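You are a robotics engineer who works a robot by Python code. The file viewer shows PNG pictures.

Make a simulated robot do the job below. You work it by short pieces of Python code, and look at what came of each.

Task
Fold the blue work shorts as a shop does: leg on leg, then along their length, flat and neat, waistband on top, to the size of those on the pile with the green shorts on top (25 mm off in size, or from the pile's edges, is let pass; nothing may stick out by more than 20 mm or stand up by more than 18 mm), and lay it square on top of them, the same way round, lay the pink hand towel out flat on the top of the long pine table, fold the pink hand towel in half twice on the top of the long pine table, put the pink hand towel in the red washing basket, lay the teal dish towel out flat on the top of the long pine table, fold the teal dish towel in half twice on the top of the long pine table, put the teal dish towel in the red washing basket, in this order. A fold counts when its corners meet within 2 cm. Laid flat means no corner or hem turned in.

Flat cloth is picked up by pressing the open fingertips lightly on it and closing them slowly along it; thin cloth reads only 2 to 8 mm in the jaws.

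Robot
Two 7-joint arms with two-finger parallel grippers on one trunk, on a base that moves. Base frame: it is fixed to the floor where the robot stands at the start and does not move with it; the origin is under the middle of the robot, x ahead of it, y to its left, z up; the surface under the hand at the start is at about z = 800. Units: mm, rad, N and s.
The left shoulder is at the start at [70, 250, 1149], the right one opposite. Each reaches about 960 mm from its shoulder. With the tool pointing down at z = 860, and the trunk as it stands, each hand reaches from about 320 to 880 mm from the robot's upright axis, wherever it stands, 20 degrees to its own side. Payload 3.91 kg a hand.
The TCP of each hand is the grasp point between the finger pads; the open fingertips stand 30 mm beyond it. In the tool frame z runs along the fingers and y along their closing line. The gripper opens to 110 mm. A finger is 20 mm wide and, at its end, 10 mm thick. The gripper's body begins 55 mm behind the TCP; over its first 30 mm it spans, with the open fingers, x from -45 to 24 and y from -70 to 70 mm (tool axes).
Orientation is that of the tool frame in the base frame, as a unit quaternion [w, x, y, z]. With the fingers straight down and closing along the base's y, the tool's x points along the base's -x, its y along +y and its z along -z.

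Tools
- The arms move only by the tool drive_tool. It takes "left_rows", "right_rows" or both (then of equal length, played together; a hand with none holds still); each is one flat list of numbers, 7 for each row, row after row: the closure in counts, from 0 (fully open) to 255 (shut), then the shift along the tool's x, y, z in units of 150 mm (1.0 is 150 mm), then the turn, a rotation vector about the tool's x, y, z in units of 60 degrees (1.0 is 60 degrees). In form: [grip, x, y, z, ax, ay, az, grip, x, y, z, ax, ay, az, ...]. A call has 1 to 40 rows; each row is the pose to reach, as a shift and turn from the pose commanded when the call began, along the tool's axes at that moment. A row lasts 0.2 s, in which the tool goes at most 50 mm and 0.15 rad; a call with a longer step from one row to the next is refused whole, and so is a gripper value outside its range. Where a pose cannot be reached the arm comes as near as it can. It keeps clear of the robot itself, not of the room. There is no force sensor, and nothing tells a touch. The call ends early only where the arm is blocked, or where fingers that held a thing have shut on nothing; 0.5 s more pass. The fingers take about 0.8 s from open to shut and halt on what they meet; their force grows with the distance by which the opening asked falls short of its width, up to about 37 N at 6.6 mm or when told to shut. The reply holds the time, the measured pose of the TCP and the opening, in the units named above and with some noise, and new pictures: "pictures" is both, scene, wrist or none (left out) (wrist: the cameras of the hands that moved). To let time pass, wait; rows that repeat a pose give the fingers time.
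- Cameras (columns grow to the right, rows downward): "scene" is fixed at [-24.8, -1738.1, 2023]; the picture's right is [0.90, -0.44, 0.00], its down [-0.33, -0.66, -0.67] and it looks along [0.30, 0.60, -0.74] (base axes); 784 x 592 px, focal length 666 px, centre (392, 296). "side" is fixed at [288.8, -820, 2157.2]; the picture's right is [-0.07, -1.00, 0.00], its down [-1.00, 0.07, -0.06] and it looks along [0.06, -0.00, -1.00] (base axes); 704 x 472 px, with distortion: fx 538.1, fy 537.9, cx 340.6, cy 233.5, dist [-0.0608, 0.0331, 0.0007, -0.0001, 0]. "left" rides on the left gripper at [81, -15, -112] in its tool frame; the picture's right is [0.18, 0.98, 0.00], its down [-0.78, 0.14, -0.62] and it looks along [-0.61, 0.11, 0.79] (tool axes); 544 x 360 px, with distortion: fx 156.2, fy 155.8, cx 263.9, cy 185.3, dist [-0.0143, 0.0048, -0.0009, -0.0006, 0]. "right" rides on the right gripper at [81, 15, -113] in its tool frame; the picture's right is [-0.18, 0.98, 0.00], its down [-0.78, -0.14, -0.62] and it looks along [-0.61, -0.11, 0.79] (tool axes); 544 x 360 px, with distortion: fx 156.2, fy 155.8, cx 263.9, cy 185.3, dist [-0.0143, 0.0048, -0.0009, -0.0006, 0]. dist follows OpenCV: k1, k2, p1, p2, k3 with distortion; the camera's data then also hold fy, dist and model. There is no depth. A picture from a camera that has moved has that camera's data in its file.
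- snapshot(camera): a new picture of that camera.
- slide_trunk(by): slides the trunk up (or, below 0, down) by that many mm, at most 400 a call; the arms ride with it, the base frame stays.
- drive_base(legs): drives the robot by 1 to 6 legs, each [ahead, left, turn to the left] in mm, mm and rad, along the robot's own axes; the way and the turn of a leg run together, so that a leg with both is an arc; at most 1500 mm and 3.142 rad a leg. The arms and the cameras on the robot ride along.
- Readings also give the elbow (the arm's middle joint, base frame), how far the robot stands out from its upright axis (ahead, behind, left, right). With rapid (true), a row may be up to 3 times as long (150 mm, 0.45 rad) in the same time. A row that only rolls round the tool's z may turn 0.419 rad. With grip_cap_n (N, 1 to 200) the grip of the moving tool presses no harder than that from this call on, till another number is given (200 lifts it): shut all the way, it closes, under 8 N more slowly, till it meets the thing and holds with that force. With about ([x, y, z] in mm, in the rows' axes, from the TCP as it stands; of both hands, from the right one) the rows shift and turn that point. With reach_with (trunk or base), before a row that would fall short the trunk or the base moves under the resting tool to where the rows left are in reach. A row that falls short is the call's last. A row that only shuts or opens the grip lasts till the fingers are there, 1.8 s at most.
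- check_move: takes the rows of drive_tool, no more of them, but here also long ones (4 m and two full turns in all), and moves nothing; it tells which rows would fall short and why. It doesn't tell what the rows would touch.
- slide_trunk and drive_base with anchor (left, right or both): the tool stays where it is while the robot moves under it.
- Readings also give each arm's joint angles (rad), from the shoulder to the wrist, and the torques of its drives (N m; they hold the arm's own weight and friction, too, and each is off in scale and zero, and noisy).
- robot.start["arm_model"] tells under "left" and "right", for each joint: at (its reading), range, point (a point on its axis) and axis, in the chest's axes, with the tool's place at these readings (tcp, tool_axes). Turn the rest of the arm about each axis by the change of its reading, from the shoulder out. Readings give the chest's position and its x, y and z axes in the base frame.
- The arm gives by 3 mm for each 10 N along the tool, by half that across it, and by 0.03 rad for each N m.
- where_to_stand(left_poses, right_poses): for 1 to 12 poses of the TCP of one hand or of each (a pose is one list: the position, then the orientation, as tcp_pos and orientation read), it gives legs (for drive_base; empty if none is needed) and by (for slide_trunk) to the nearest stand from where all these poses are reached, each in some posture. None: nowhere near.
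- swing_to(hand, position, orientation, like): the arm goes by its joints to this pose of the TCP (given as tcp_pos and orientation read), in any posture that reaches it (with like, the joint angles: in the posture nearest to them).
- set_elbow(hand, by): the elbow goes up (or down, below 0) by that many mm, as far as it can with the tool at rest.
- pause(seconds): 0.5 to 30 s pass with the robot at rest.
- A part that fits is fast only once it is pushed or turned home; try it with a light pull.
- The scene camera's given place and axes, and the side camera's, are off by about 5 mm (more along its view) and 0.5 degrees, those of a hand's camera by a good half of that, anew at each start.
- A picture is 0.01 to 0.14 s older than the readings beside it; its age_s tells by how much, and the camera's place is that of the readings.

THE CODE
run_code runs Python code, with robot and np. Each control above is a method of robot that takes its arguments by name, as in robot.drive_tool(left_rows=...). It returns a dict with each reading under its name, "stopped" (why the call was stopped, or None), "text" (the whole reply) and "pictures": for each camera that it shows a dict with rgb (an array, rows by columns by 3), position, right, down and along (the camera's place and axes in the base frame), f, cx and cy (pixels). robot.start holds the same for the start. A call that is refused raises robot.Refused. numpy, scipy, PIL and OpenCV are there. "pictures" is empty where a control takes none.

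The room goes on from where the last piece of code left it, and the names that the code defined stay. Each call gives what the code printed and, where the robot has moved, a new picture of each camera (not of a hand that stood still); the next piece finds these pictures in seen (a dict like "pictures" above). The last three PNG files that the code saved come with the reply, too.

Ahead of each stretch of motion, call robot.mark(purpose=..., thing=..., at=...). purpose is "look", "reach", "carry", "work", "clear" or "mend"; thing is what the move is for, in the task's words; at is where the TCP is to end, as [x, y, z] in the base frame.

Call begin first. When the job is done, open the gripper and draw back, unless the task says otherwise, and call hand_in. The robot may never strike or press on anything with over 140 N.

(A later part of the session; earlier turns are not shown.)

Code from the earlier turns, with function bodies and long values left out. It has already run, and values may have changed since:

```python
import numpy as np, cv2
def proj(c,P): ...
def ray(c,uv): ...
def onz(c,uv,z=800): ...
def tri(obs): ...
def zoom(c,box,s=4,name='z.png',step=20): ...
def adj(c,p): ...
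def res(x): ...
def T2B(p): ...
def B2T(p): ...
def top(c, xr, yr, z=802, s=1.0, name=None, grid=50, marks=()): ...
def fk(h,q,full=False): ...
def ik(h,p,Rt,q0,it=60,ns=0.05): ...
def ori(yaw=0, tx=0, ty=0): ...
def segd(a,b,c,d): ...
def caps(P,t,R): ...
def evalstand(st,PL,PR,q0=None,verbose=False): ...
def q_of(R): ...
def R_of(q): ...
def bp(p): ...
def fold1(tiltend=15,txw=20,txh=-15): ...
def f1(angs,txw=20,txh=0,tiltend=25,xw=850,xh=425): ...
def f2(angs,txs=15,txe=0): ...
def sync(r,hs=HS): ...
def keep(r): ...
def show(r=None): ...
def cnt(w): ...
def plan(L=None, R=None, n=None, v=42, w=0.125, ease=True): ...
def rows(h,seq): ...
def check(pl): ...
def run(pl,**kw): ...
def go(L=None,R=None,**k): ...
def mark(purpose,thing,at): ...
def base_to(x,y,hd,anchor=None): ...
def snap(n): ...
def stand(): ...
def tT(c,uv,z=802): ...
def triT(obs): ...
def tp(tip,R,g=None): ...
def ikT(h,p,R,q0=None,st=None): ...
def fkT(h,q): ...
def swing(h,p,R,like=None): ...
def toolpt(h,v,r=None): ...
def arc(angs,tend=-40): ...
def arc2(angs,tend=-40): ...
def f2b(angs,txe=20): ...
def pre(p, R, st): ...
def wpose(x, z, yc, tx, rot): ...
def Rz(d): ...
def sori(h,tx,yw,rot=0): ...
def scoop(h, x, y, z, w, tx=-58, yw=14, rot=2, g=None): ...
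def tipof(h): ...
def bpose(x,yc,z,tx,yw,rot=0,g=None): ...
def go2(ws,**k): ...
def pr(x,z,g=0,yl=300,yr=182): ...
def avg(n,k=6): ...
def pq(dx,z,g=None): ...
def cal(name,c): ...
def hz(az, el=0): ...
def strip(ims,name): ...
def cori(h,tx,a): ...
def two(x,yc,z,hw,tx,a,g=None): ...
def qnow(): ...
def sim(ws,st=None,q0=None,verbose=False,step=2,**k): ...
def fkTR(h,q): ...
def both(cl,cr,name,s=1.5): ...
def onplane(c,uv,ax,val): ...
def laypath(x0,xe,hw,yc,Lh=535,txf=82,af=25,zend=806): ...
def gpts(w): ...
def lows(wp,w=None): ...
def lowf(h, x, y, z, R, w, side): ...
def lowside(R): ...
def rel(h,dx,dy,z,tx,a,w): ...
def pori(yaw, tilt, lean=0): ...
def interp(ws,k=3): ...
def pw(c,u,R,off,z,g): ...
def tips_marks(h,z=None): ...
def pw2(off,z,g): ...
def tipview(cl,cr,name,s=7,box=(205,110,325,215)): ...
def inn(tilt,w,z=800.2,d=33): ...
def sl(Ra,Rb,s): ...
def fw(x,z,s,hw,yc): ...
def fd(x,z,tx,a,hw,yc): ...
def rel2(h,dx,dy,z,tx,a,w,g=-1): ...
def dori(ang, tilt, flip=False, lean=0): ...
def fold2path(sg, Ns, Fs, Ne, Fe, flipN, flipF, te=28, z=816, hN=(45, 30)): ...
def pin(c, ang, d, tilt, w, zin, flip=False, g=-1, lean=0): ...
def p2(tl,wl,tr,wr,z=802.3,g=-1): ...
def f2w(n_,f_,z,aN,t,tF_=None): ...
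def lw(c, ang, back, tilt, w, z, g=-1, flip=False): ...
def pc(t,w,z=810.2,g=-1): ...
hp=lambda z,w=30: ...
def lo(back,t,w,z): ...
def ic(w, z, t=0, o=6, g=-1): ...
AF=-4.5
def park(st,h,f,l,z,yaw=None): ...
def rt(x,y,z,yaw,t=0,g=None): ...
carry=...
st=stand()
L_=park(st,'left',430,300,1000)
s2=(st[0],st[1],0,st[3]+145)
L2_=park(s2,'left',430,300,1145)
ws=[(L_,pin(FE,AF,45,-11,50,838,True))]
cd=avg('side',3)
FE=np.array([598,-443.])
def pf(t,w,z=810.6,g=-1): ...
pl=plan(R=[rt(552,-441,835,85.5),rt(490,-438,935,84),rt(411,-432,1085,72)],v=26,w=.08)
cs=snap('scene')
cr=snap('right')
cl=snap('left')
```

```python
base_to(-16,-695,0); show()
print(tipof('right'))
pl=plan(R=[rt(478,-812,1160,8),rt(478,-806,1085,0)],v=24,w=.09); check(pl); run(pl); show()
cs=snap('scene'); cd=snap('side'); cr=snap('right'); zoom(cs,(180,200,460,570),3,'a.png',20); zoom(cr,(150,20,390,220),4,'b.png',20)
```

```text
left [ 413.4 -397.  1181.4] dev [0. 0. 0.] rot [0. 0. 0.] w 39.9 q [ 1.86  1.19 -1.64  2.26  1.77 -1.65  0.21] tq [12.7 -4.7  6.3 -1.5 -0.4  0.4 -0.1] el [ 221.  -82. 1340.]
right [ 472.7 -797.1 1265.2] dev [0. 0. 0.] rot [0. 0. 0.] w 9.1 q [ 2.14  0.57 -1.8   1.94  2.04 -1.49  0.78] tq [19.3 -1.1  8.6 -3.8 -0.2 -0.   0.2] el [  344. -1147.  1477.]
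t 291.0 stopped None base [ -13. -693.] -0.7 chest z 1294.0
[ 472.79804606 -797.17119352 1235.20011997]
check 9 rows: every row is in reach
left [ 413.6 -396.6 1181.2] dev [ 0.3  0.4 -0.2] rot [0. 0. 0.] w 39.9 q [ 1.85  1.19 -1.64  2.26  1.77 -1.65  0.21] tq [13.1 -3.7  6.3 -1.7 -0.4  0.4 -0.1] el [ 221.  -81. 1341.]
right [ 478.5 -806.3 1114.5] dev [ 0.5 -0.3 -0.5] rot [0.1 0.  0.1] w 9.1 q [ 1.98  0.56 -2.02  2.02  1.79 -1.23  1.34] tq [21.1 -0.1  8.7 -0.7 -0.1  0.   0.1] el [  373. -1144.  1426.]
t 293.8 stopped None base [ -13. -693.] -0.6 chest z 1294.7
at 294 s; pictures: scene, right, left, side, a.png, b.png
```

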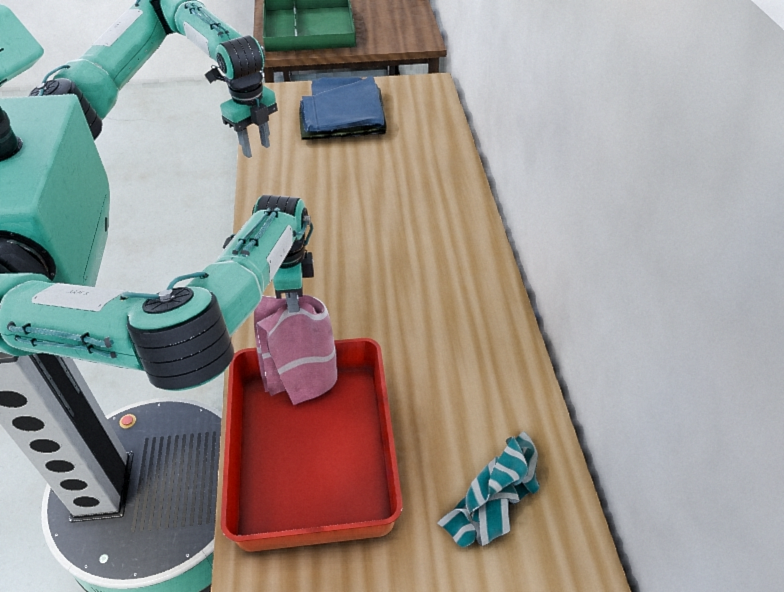

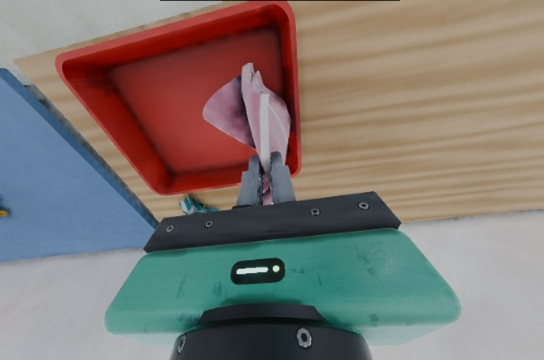

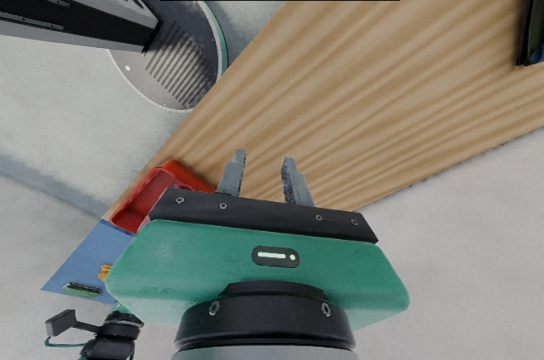

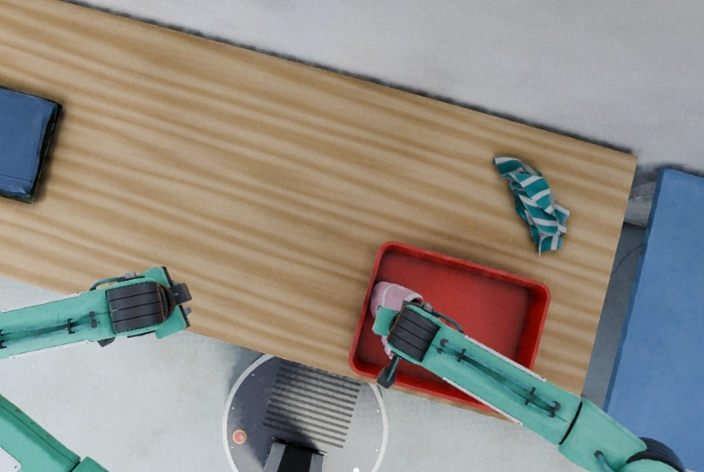

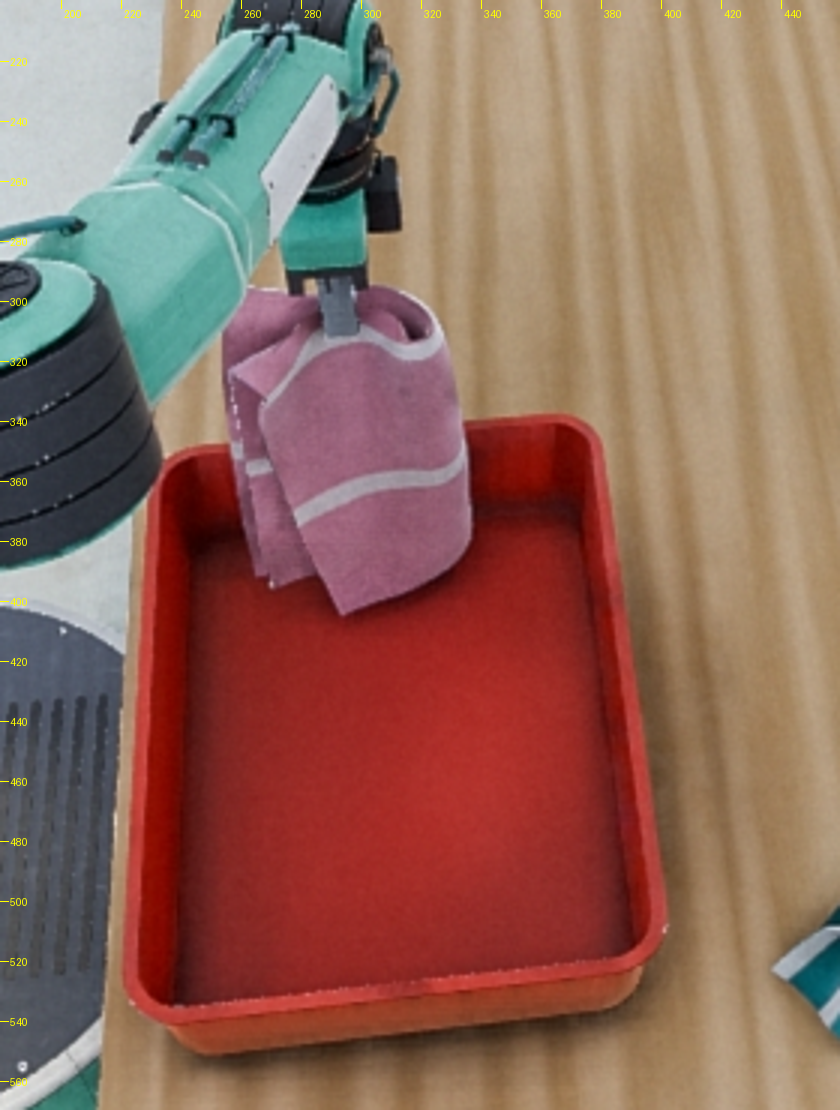

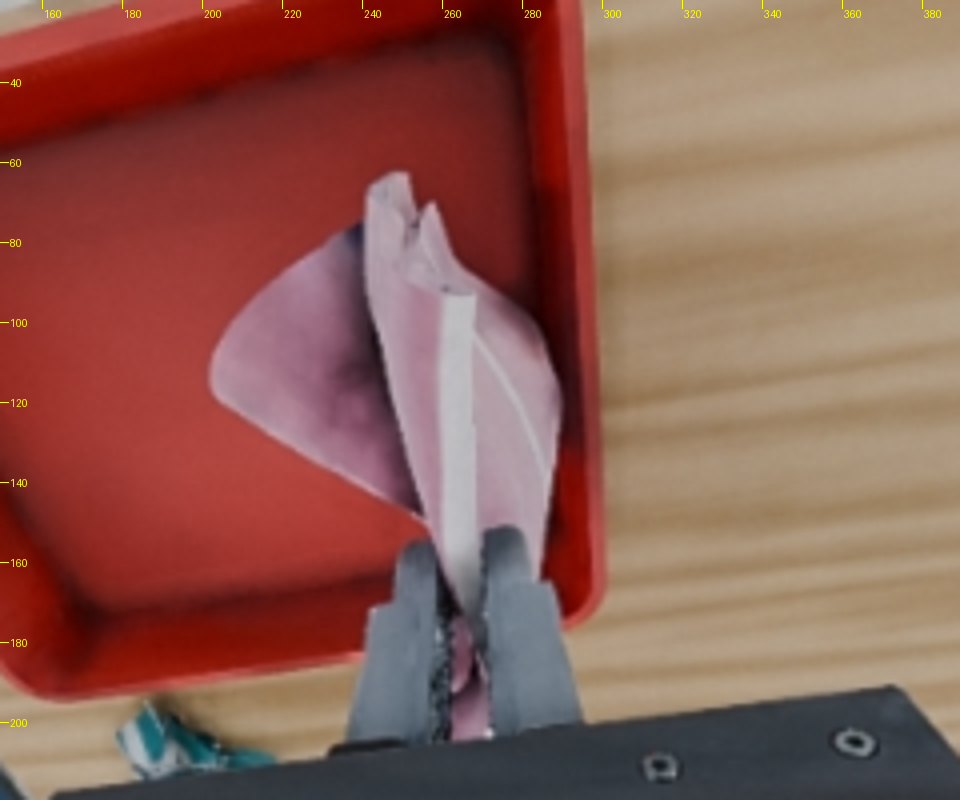

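```python
pl=plan(R=[rt(476,-808,1066,0),rt(476,-842,1036,0),rt(476,-935,948,0),rt(476,-1018,868,0),rt(476,-1040,840,0)],v=22,w=.09); check(pl); run(pl); show()
cs=snap('scene'); cd=snap('side'); cr=snap('right'); zoom(cs,(180,300,460,570),3,'a.png',20); zoom(cr,(150,0,480,220),3,'b.png',20); top(cd,(290,680),(-1180,-700),s=2,name='c.png',z=815)
```

```text
check 18 rows: every row is in reach
left [ 413.5 -397.8 1181.6] dev [ 0.2 -0.8  0.2] rot [0. 0. 0.] w 39.9 q [ 1.86  1.19 -1.64  2.26  1.78 -1.66  0.21] tq [13.  -4.   6.4 -1.3 -0.4  0.3 -0.1] el [ 221.  -81. 1338.]
right [  476.4 -1039.6   869.7] dev [ 0.4  0.4 -0.3] rot [0.3 0.1 0.2] w 9.1 q [ 1.51  1.02 -2.14  1.87  1.33 -0.99  0.93] tq [16.9  1.5  8.4  2.5 -0.2 -0.2  0.2] el [  275. -1276.  1268.]
t 299.3 stopped None base [ -13. -693.] -0.6 chest z 1291.6
at 299 s; pictures: scene, right, side, a.png, b.png, c.png
```

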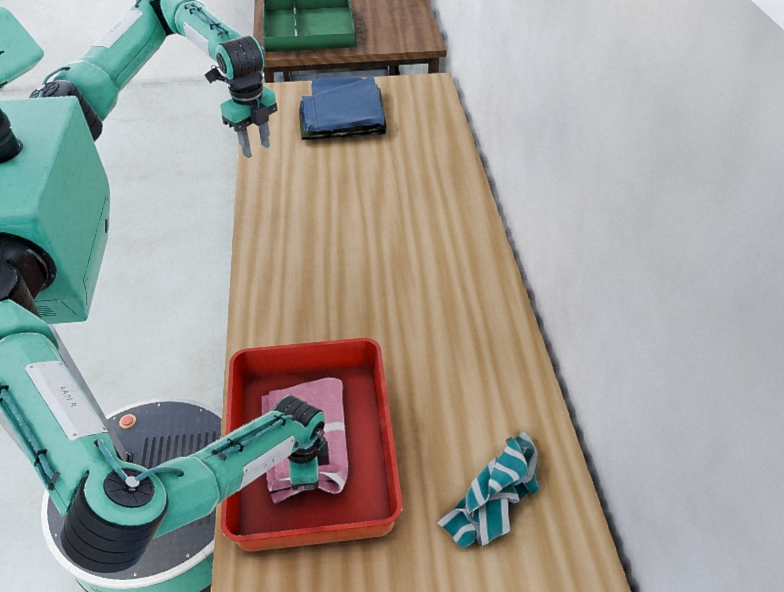

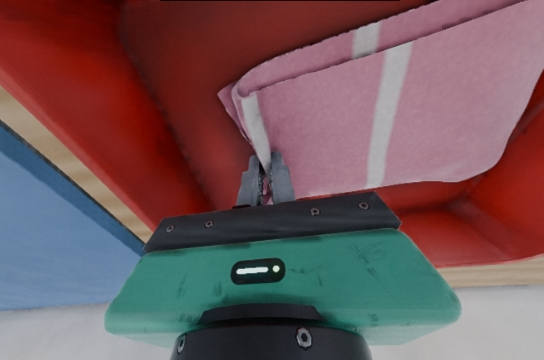

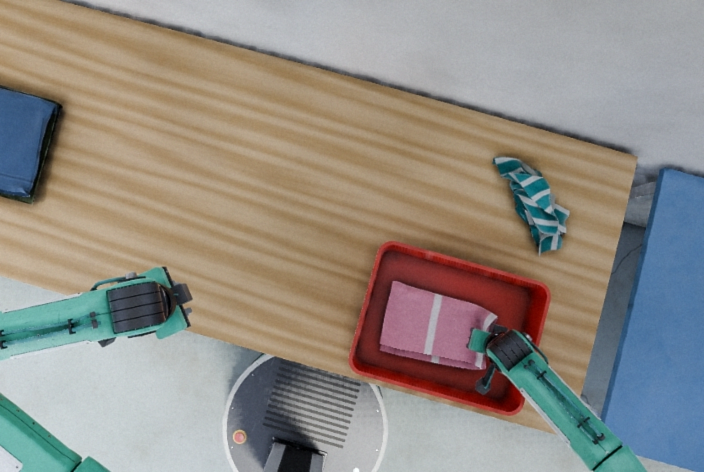

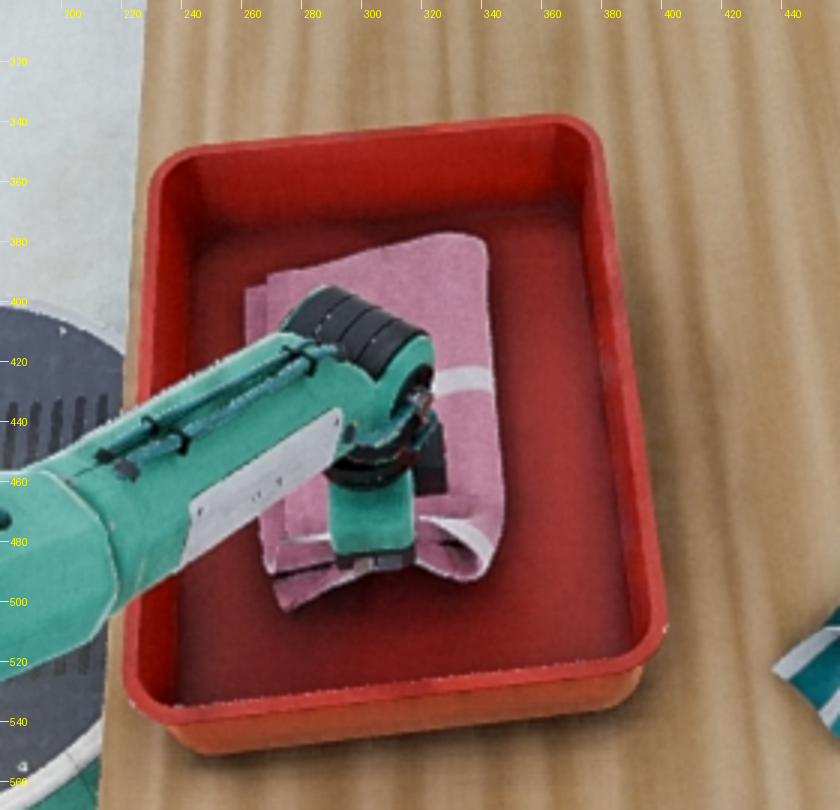

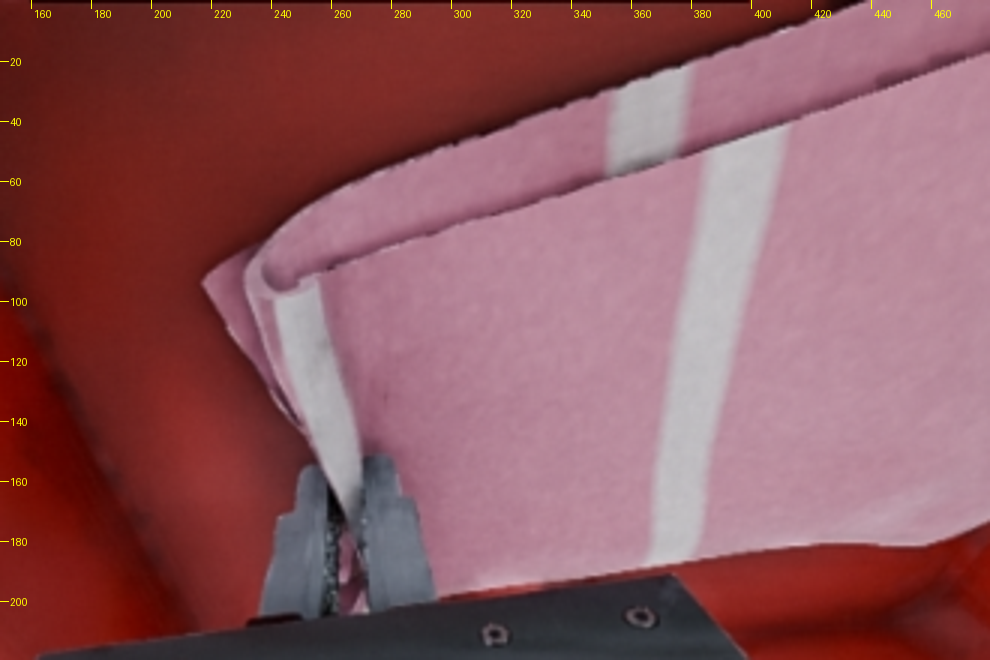

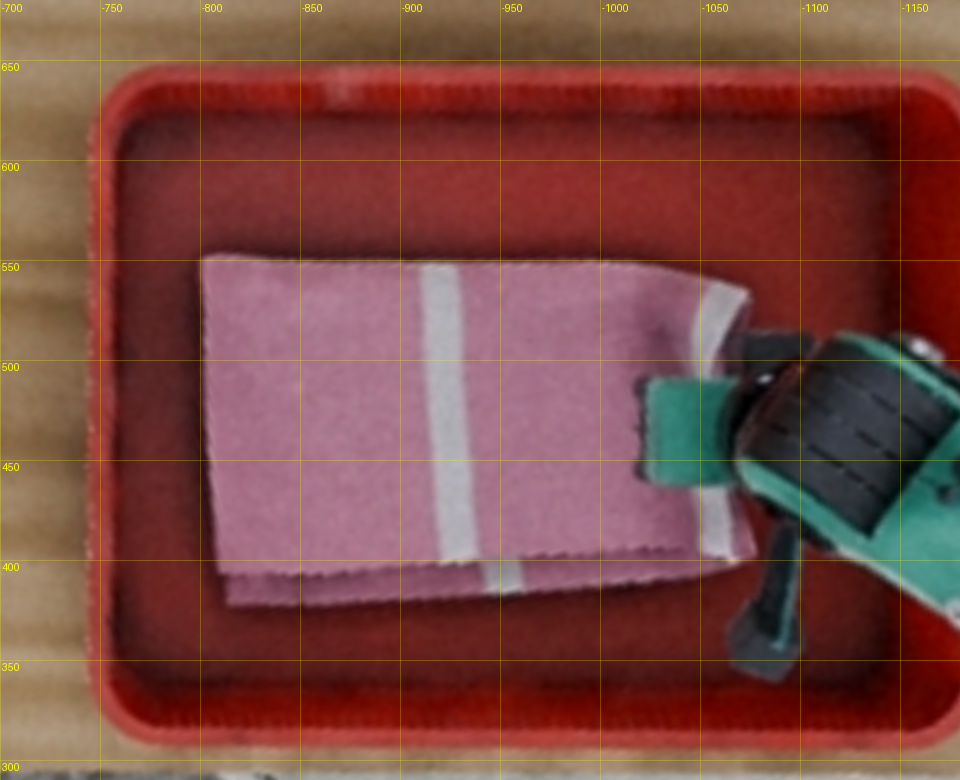

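```python
go(R=[rt(476,-1043,827,0,3)],n=[2])
mark('clear','pink hand towel',rt(500,-1000,1030,0)[0])
go(R=[rt(476,-1047,828,0,2,26),rt(476,-1050,838,0,0,44),rt(476,-1040,900,0,0,46),rt(440,-900,990,0,0,40)],n=[2,1.5,2.5,4]); show()
cs=avg('scene',3); cd=avg('side',3); cr=avg('right',3); zoom(cs,(220,330,410,560),5,'a.png',20); zoom(cr,(130,20,430,220),4,'b.png',20); top(cd,(290,680),(-1180,-700),s=2,name='c.png',z=815)
```

```text
left [ 413.3 -398.  1181.8] dev [-0.1 -1.   0.4] rot [0. 0. 0.] w 39.9 q [ 1.86  1.19 -1.64  2.26  1.77 -1.65  0.21] tq [12.4 -4.1  6.5 -1.7 -0.5  0.4 -0.1] el [ 221.  -81. 1340.]
right [ 439.7 -900.4 1019.9] dev [-0.3 -0.4 -0.1] rot [ 0.1 -0.1  0.1] w 39.2 q [ 1.73  0.85 -2.    2.17  1.47 -1.25  1.31] tq [17.5 -0.5  8.6  1.4 -0.1  0.1  0. ] el [  325. -1234.  1328.]
t 303.2 stopped None base [ -14. -693.] -0.6 chest z 1293.6
at 303 s; pictures: scene, right, side, a.png, b.png, c.png
```

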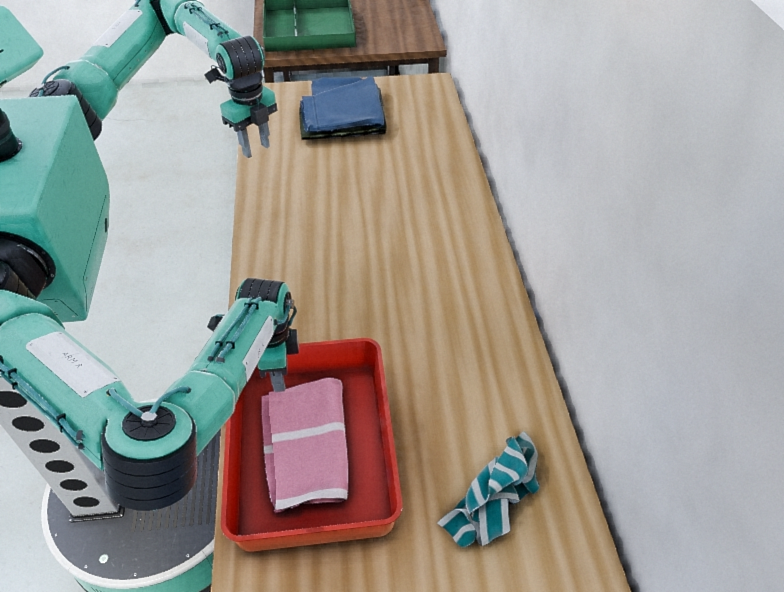

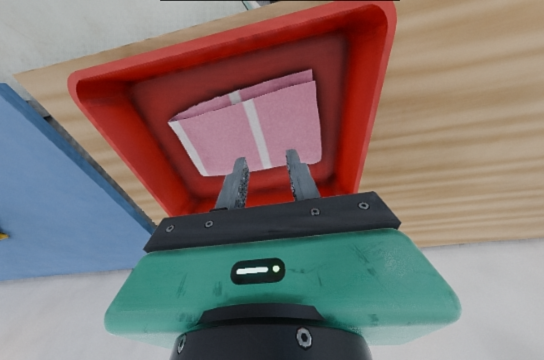

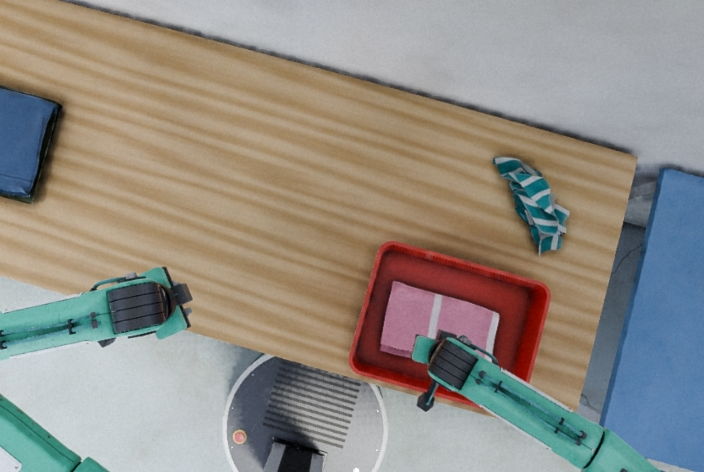

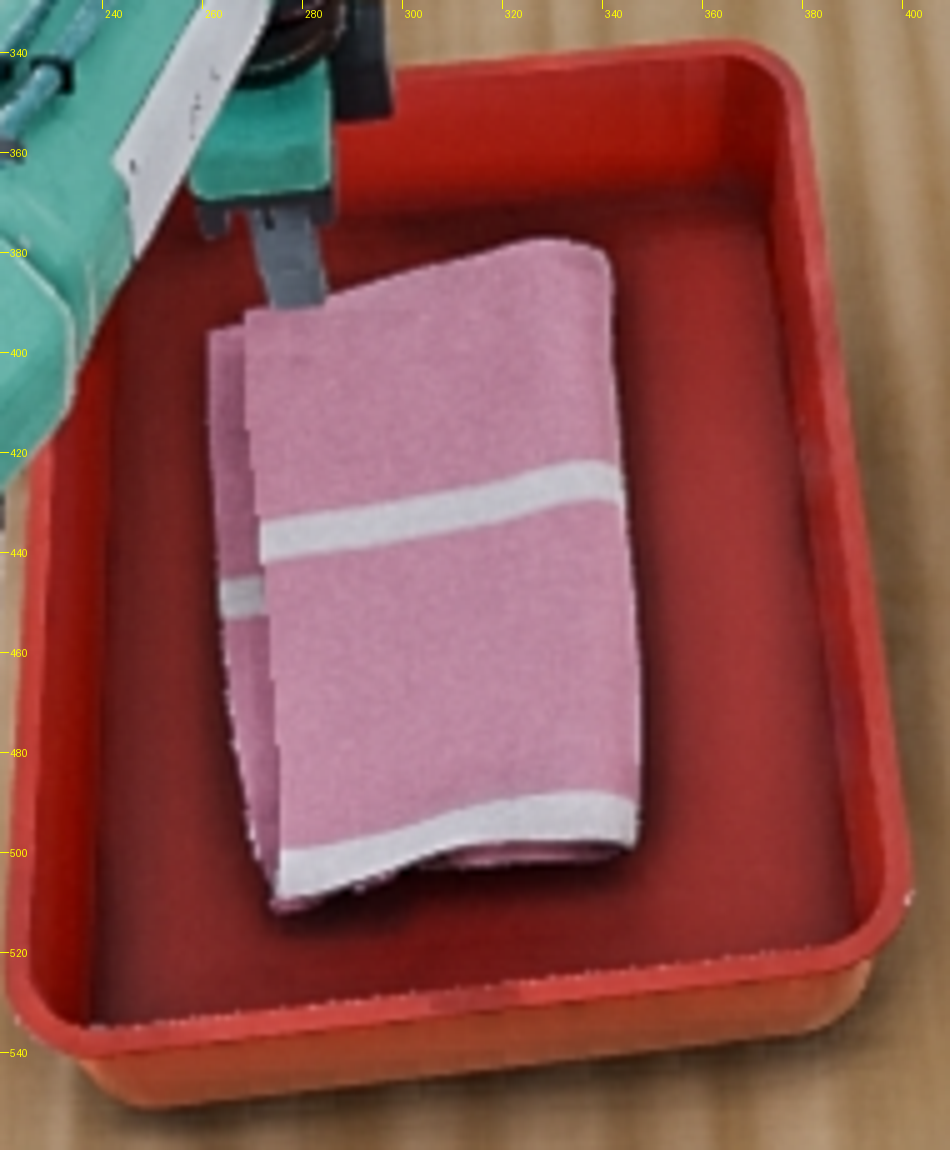

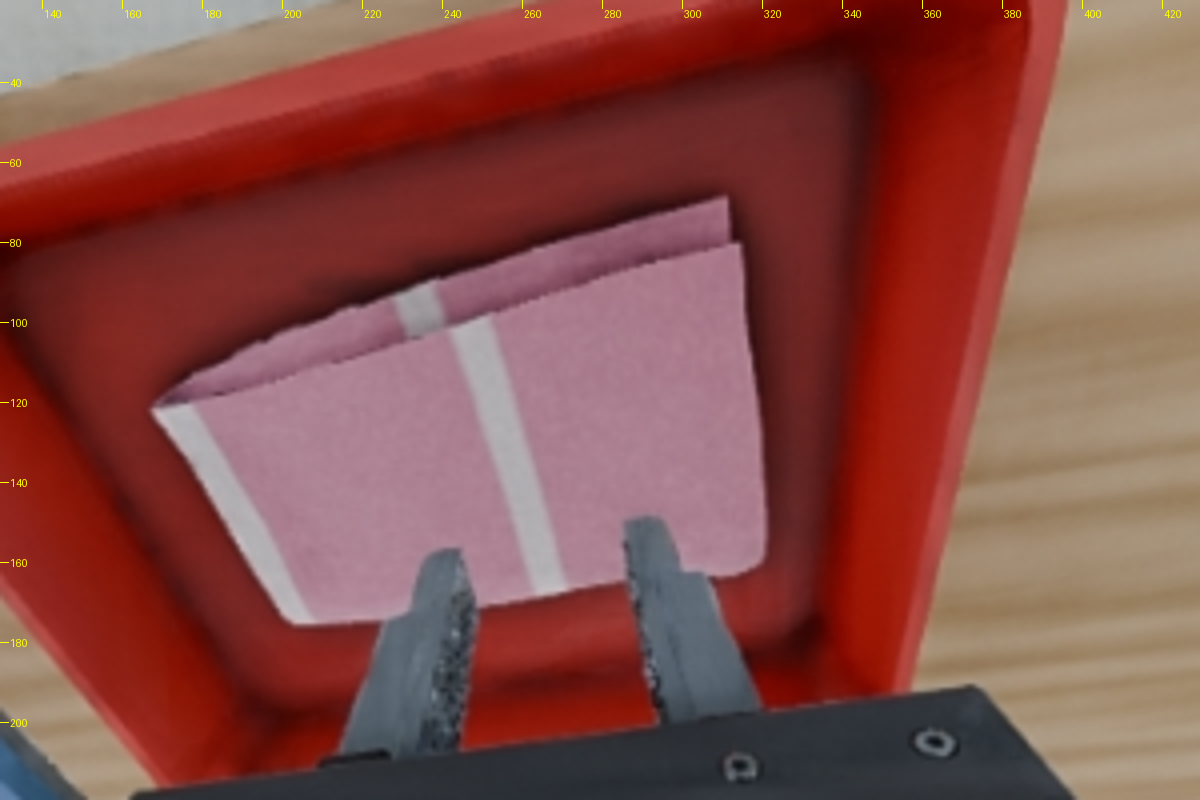

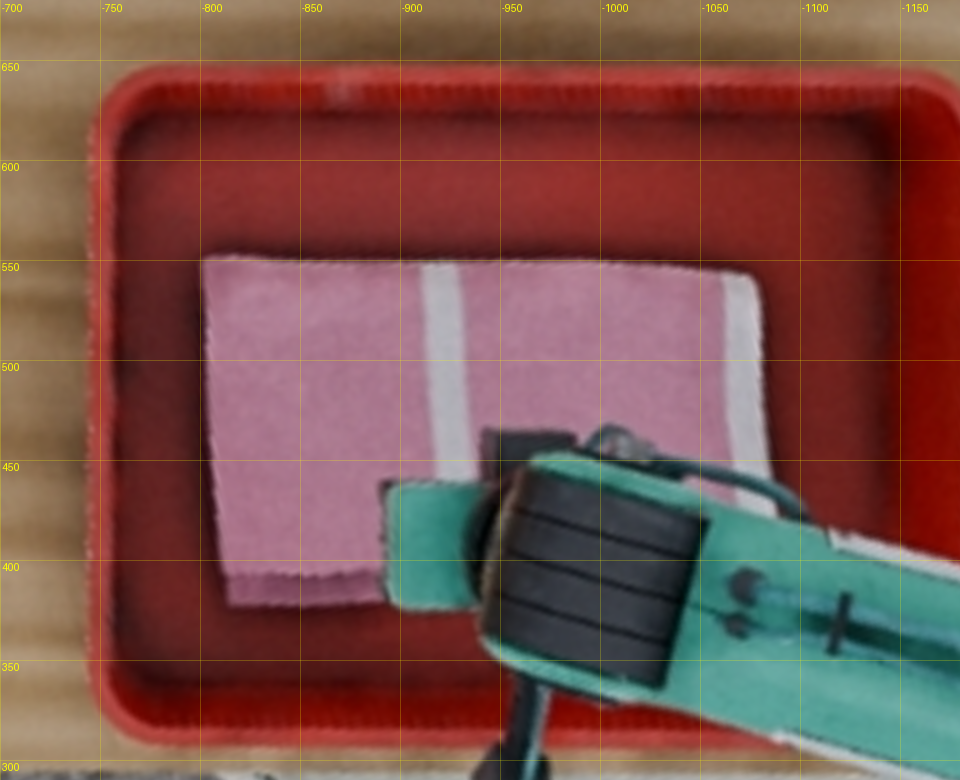

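```python
cs=avg('scene',6); cd=avg('side',6)
zoom(cs,(425,420,550,560),8,'a.png',10); zoom(cd,(480,145,585,265),9,'b.png',10)
i1=top(cd,(680,960),(-1230,-930),s=2.6,name='im',z=808,grid=50); i2=top(cs,(680,960),(-1230,-930),s=2.6,name='im',z=808,grid=50); strip([i1,i2],'c.png')
```

```text
at 303 s; pictures: a.png, b.png, c.png
```

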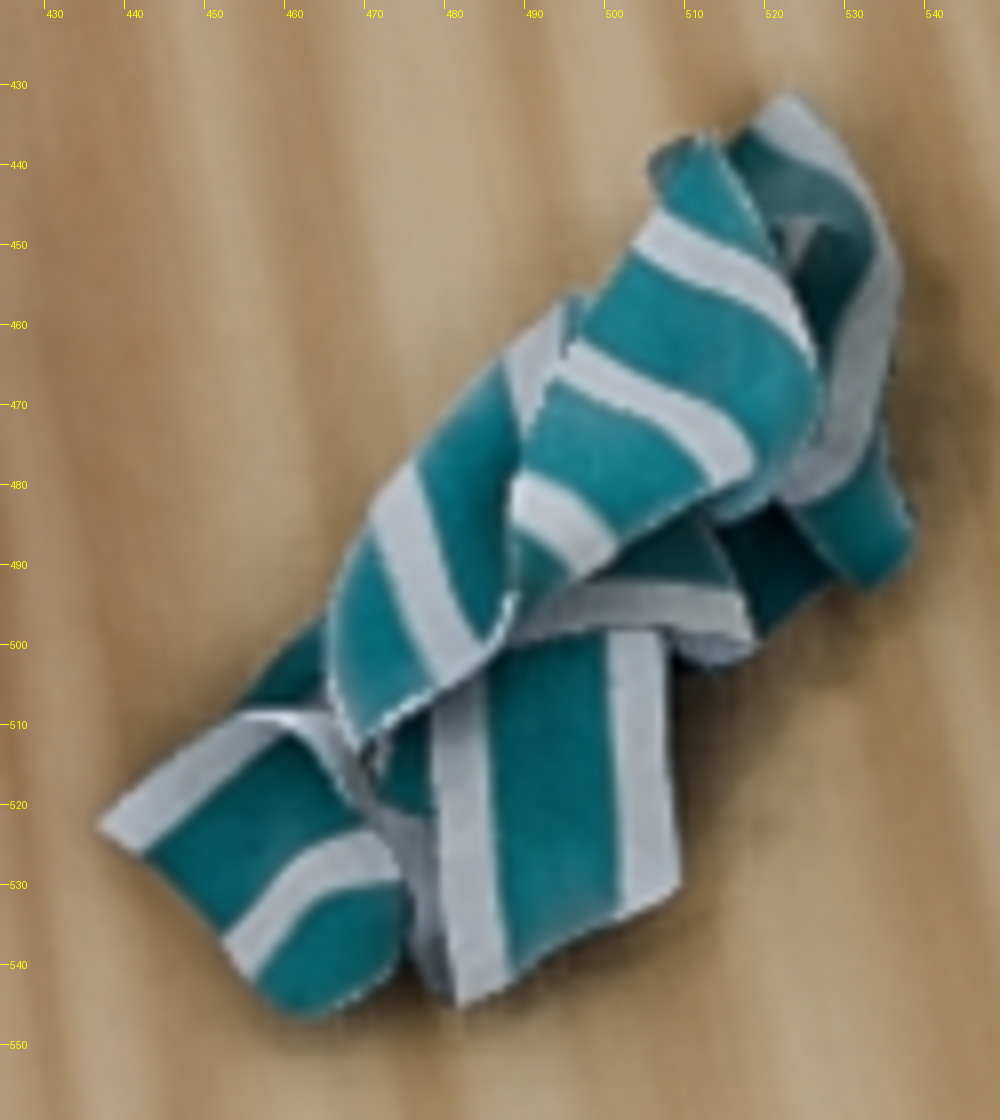

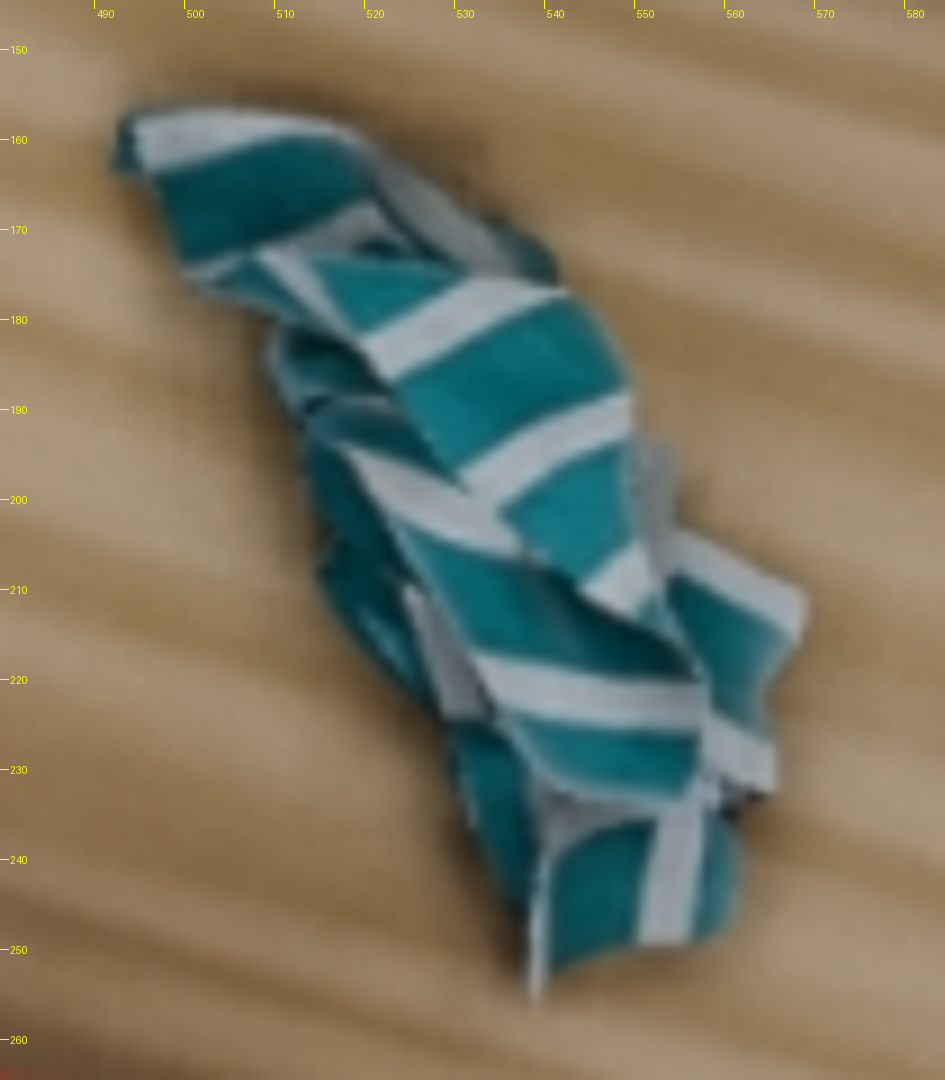

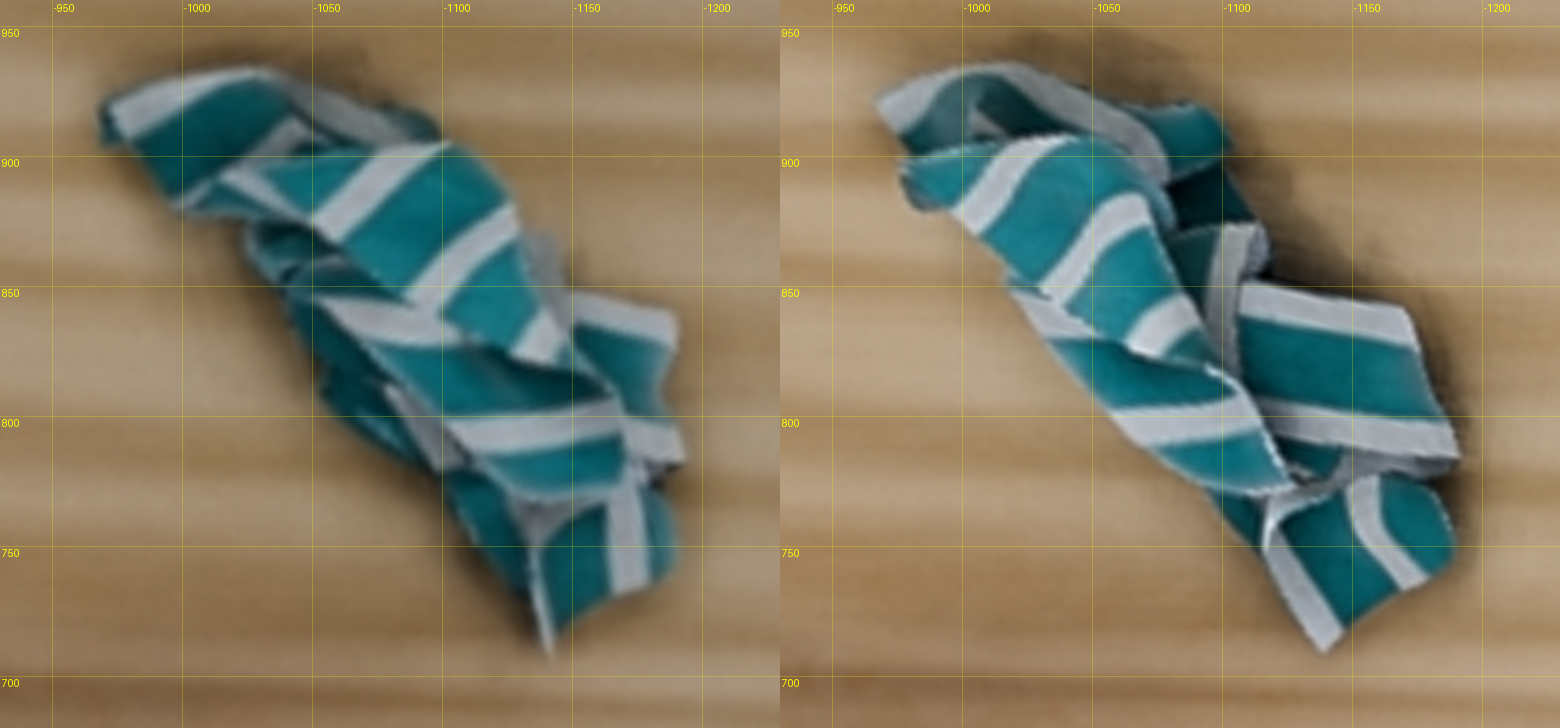

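```python
for nm,a,b in(('c1 tip',(436.5,522.5),(539,256)),('c1 white top',(455,508.5),(539.5,238.5)),('c1 stripe2 end a',(452.5,537),(550.5,249.5)),('c1 stripe2 end b',(456,542),(556.5,249.5)),
   ('c2 tip',(509.5,530),(569.5,211)),('c2 stripe end in',(502,534),(568,216.5)),('c2 second stripe',(482,545.5),(566,232.5)),('c2 second a',(489,541),(565,226.5)),('c2 edge in',(508,499),(554,203)),('c3',(523,431),(494,158))):
    print(nm,triT([(cs,a),(cd,b)]))
cr=avg('right',3); zoom(cr,(80,120,260,260),5,'a.png',20)
```

```text
c1 tip (array([  707.4, -1140.5,   812.6]), [array([-0.3,  0.1]), array([ 0.1, -0.3])])
c1 white top (array([  746.1, -1125.2,   829.8]), [array([ 0.6, -0.1]), array([-0.1,  0.4])])
c1 stripe2 end a (array([  732.8, -1168. ,   803.9]), [array([-0.6,  0.2]), array([ 0.1, -0.5])])
c1 stripe2 end b (array([  736.2, -1180.5,   810.2]), [array([-0.8,  0.2]), array([ 0.2, -0.6])])
c2 tip (array([  834.1, -1180.2,   834.7]), [array([-0.6,  0.2]), array([ 0.1, -0.5])])
c2 stripe end in (array([  820.9, -1182.8,   826.9]), [array([-0.4,  0.1]), array([ 0.1, -0.3])])
c2 second stripe (array([  783.1, -1193.2,   811.5]), [array([-0.2,  0.1]), array([ 0.1, -0.2])])
c2 second a (array([  797.3, -1186.9,   812.2]), [array([-0.4,  0.1]), array([ 0.1, -0.3])])
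c2 edge in (array([  839.6, -1130.6,   855.4]), [array([-1.2,  0.3]), array([ 0.3, -0.9])])
c3 (array([ 918.1, -969.9,  813.3]), [array([-0.3,  0.1]), array([ 0.1, -0.3])])
at 303 s; pictures: a.png
```

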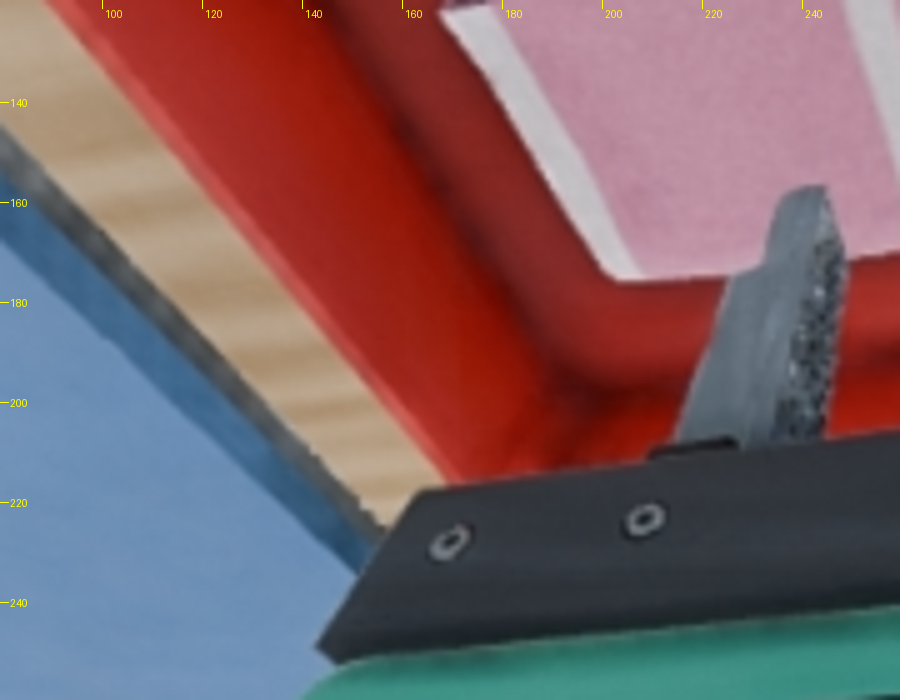

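```python
C1=np.array([707.4,-1140.5]); A1_=162
mark('reach','teal dish towel',pin(C1,A1_,30,3,36,803)[0])
pl=plan(R=[pin(C1+[-70,60],A1_-22,30,3,36,975),pin(C1+[4,0],A1_,30,3,36,900),pin(C1,A1_,30,3,36,856)]); check(pl); run(pl); show()
cr=avg('right',4); cs=avg('scene',2)
zoom(cr,(150,60,400,215),5,'a.png',10); top(cr,(620,820),(-1230,-1050),s=5,name='im',grid=10,z=812,marks=tips_marks('right')).save('b.png'); zoom(cs,(360,340,560,570),4,'c.png',20)
```

```text
check 13 rows: every row is in reach
left [ 413.3 -397.6 1181.6] dev [-0.  -0.5  0.2] rot [0. 0. 0.] w 39.9 q [ 1.86  1.19 -1.64  2.27  1.77 -1.65  0.21] tq [12.2 -3.9  6.6 -1.2 -0.4  0.4 -0.1] el [ 220.  -80. 1340.]
right [  721.6 -1144.3   886.9] dev [ 1.2  0.4 -0.5] rot [0.3 0.2 0.1] w 36.0 q [ 1.36  0.6  -1.86  0.7   1.8  -1.22 -1.19] tq [27.4  3.7  6.4 -0.8 -0.3  0.   0.1] el [  384. -1155.  1218.]
t 306.4 stopped None base [ -13. -693.] -0.6 chest z 1293.9
at 306 s; pictures: scene, right, side, a.png, b.png, c.png
```

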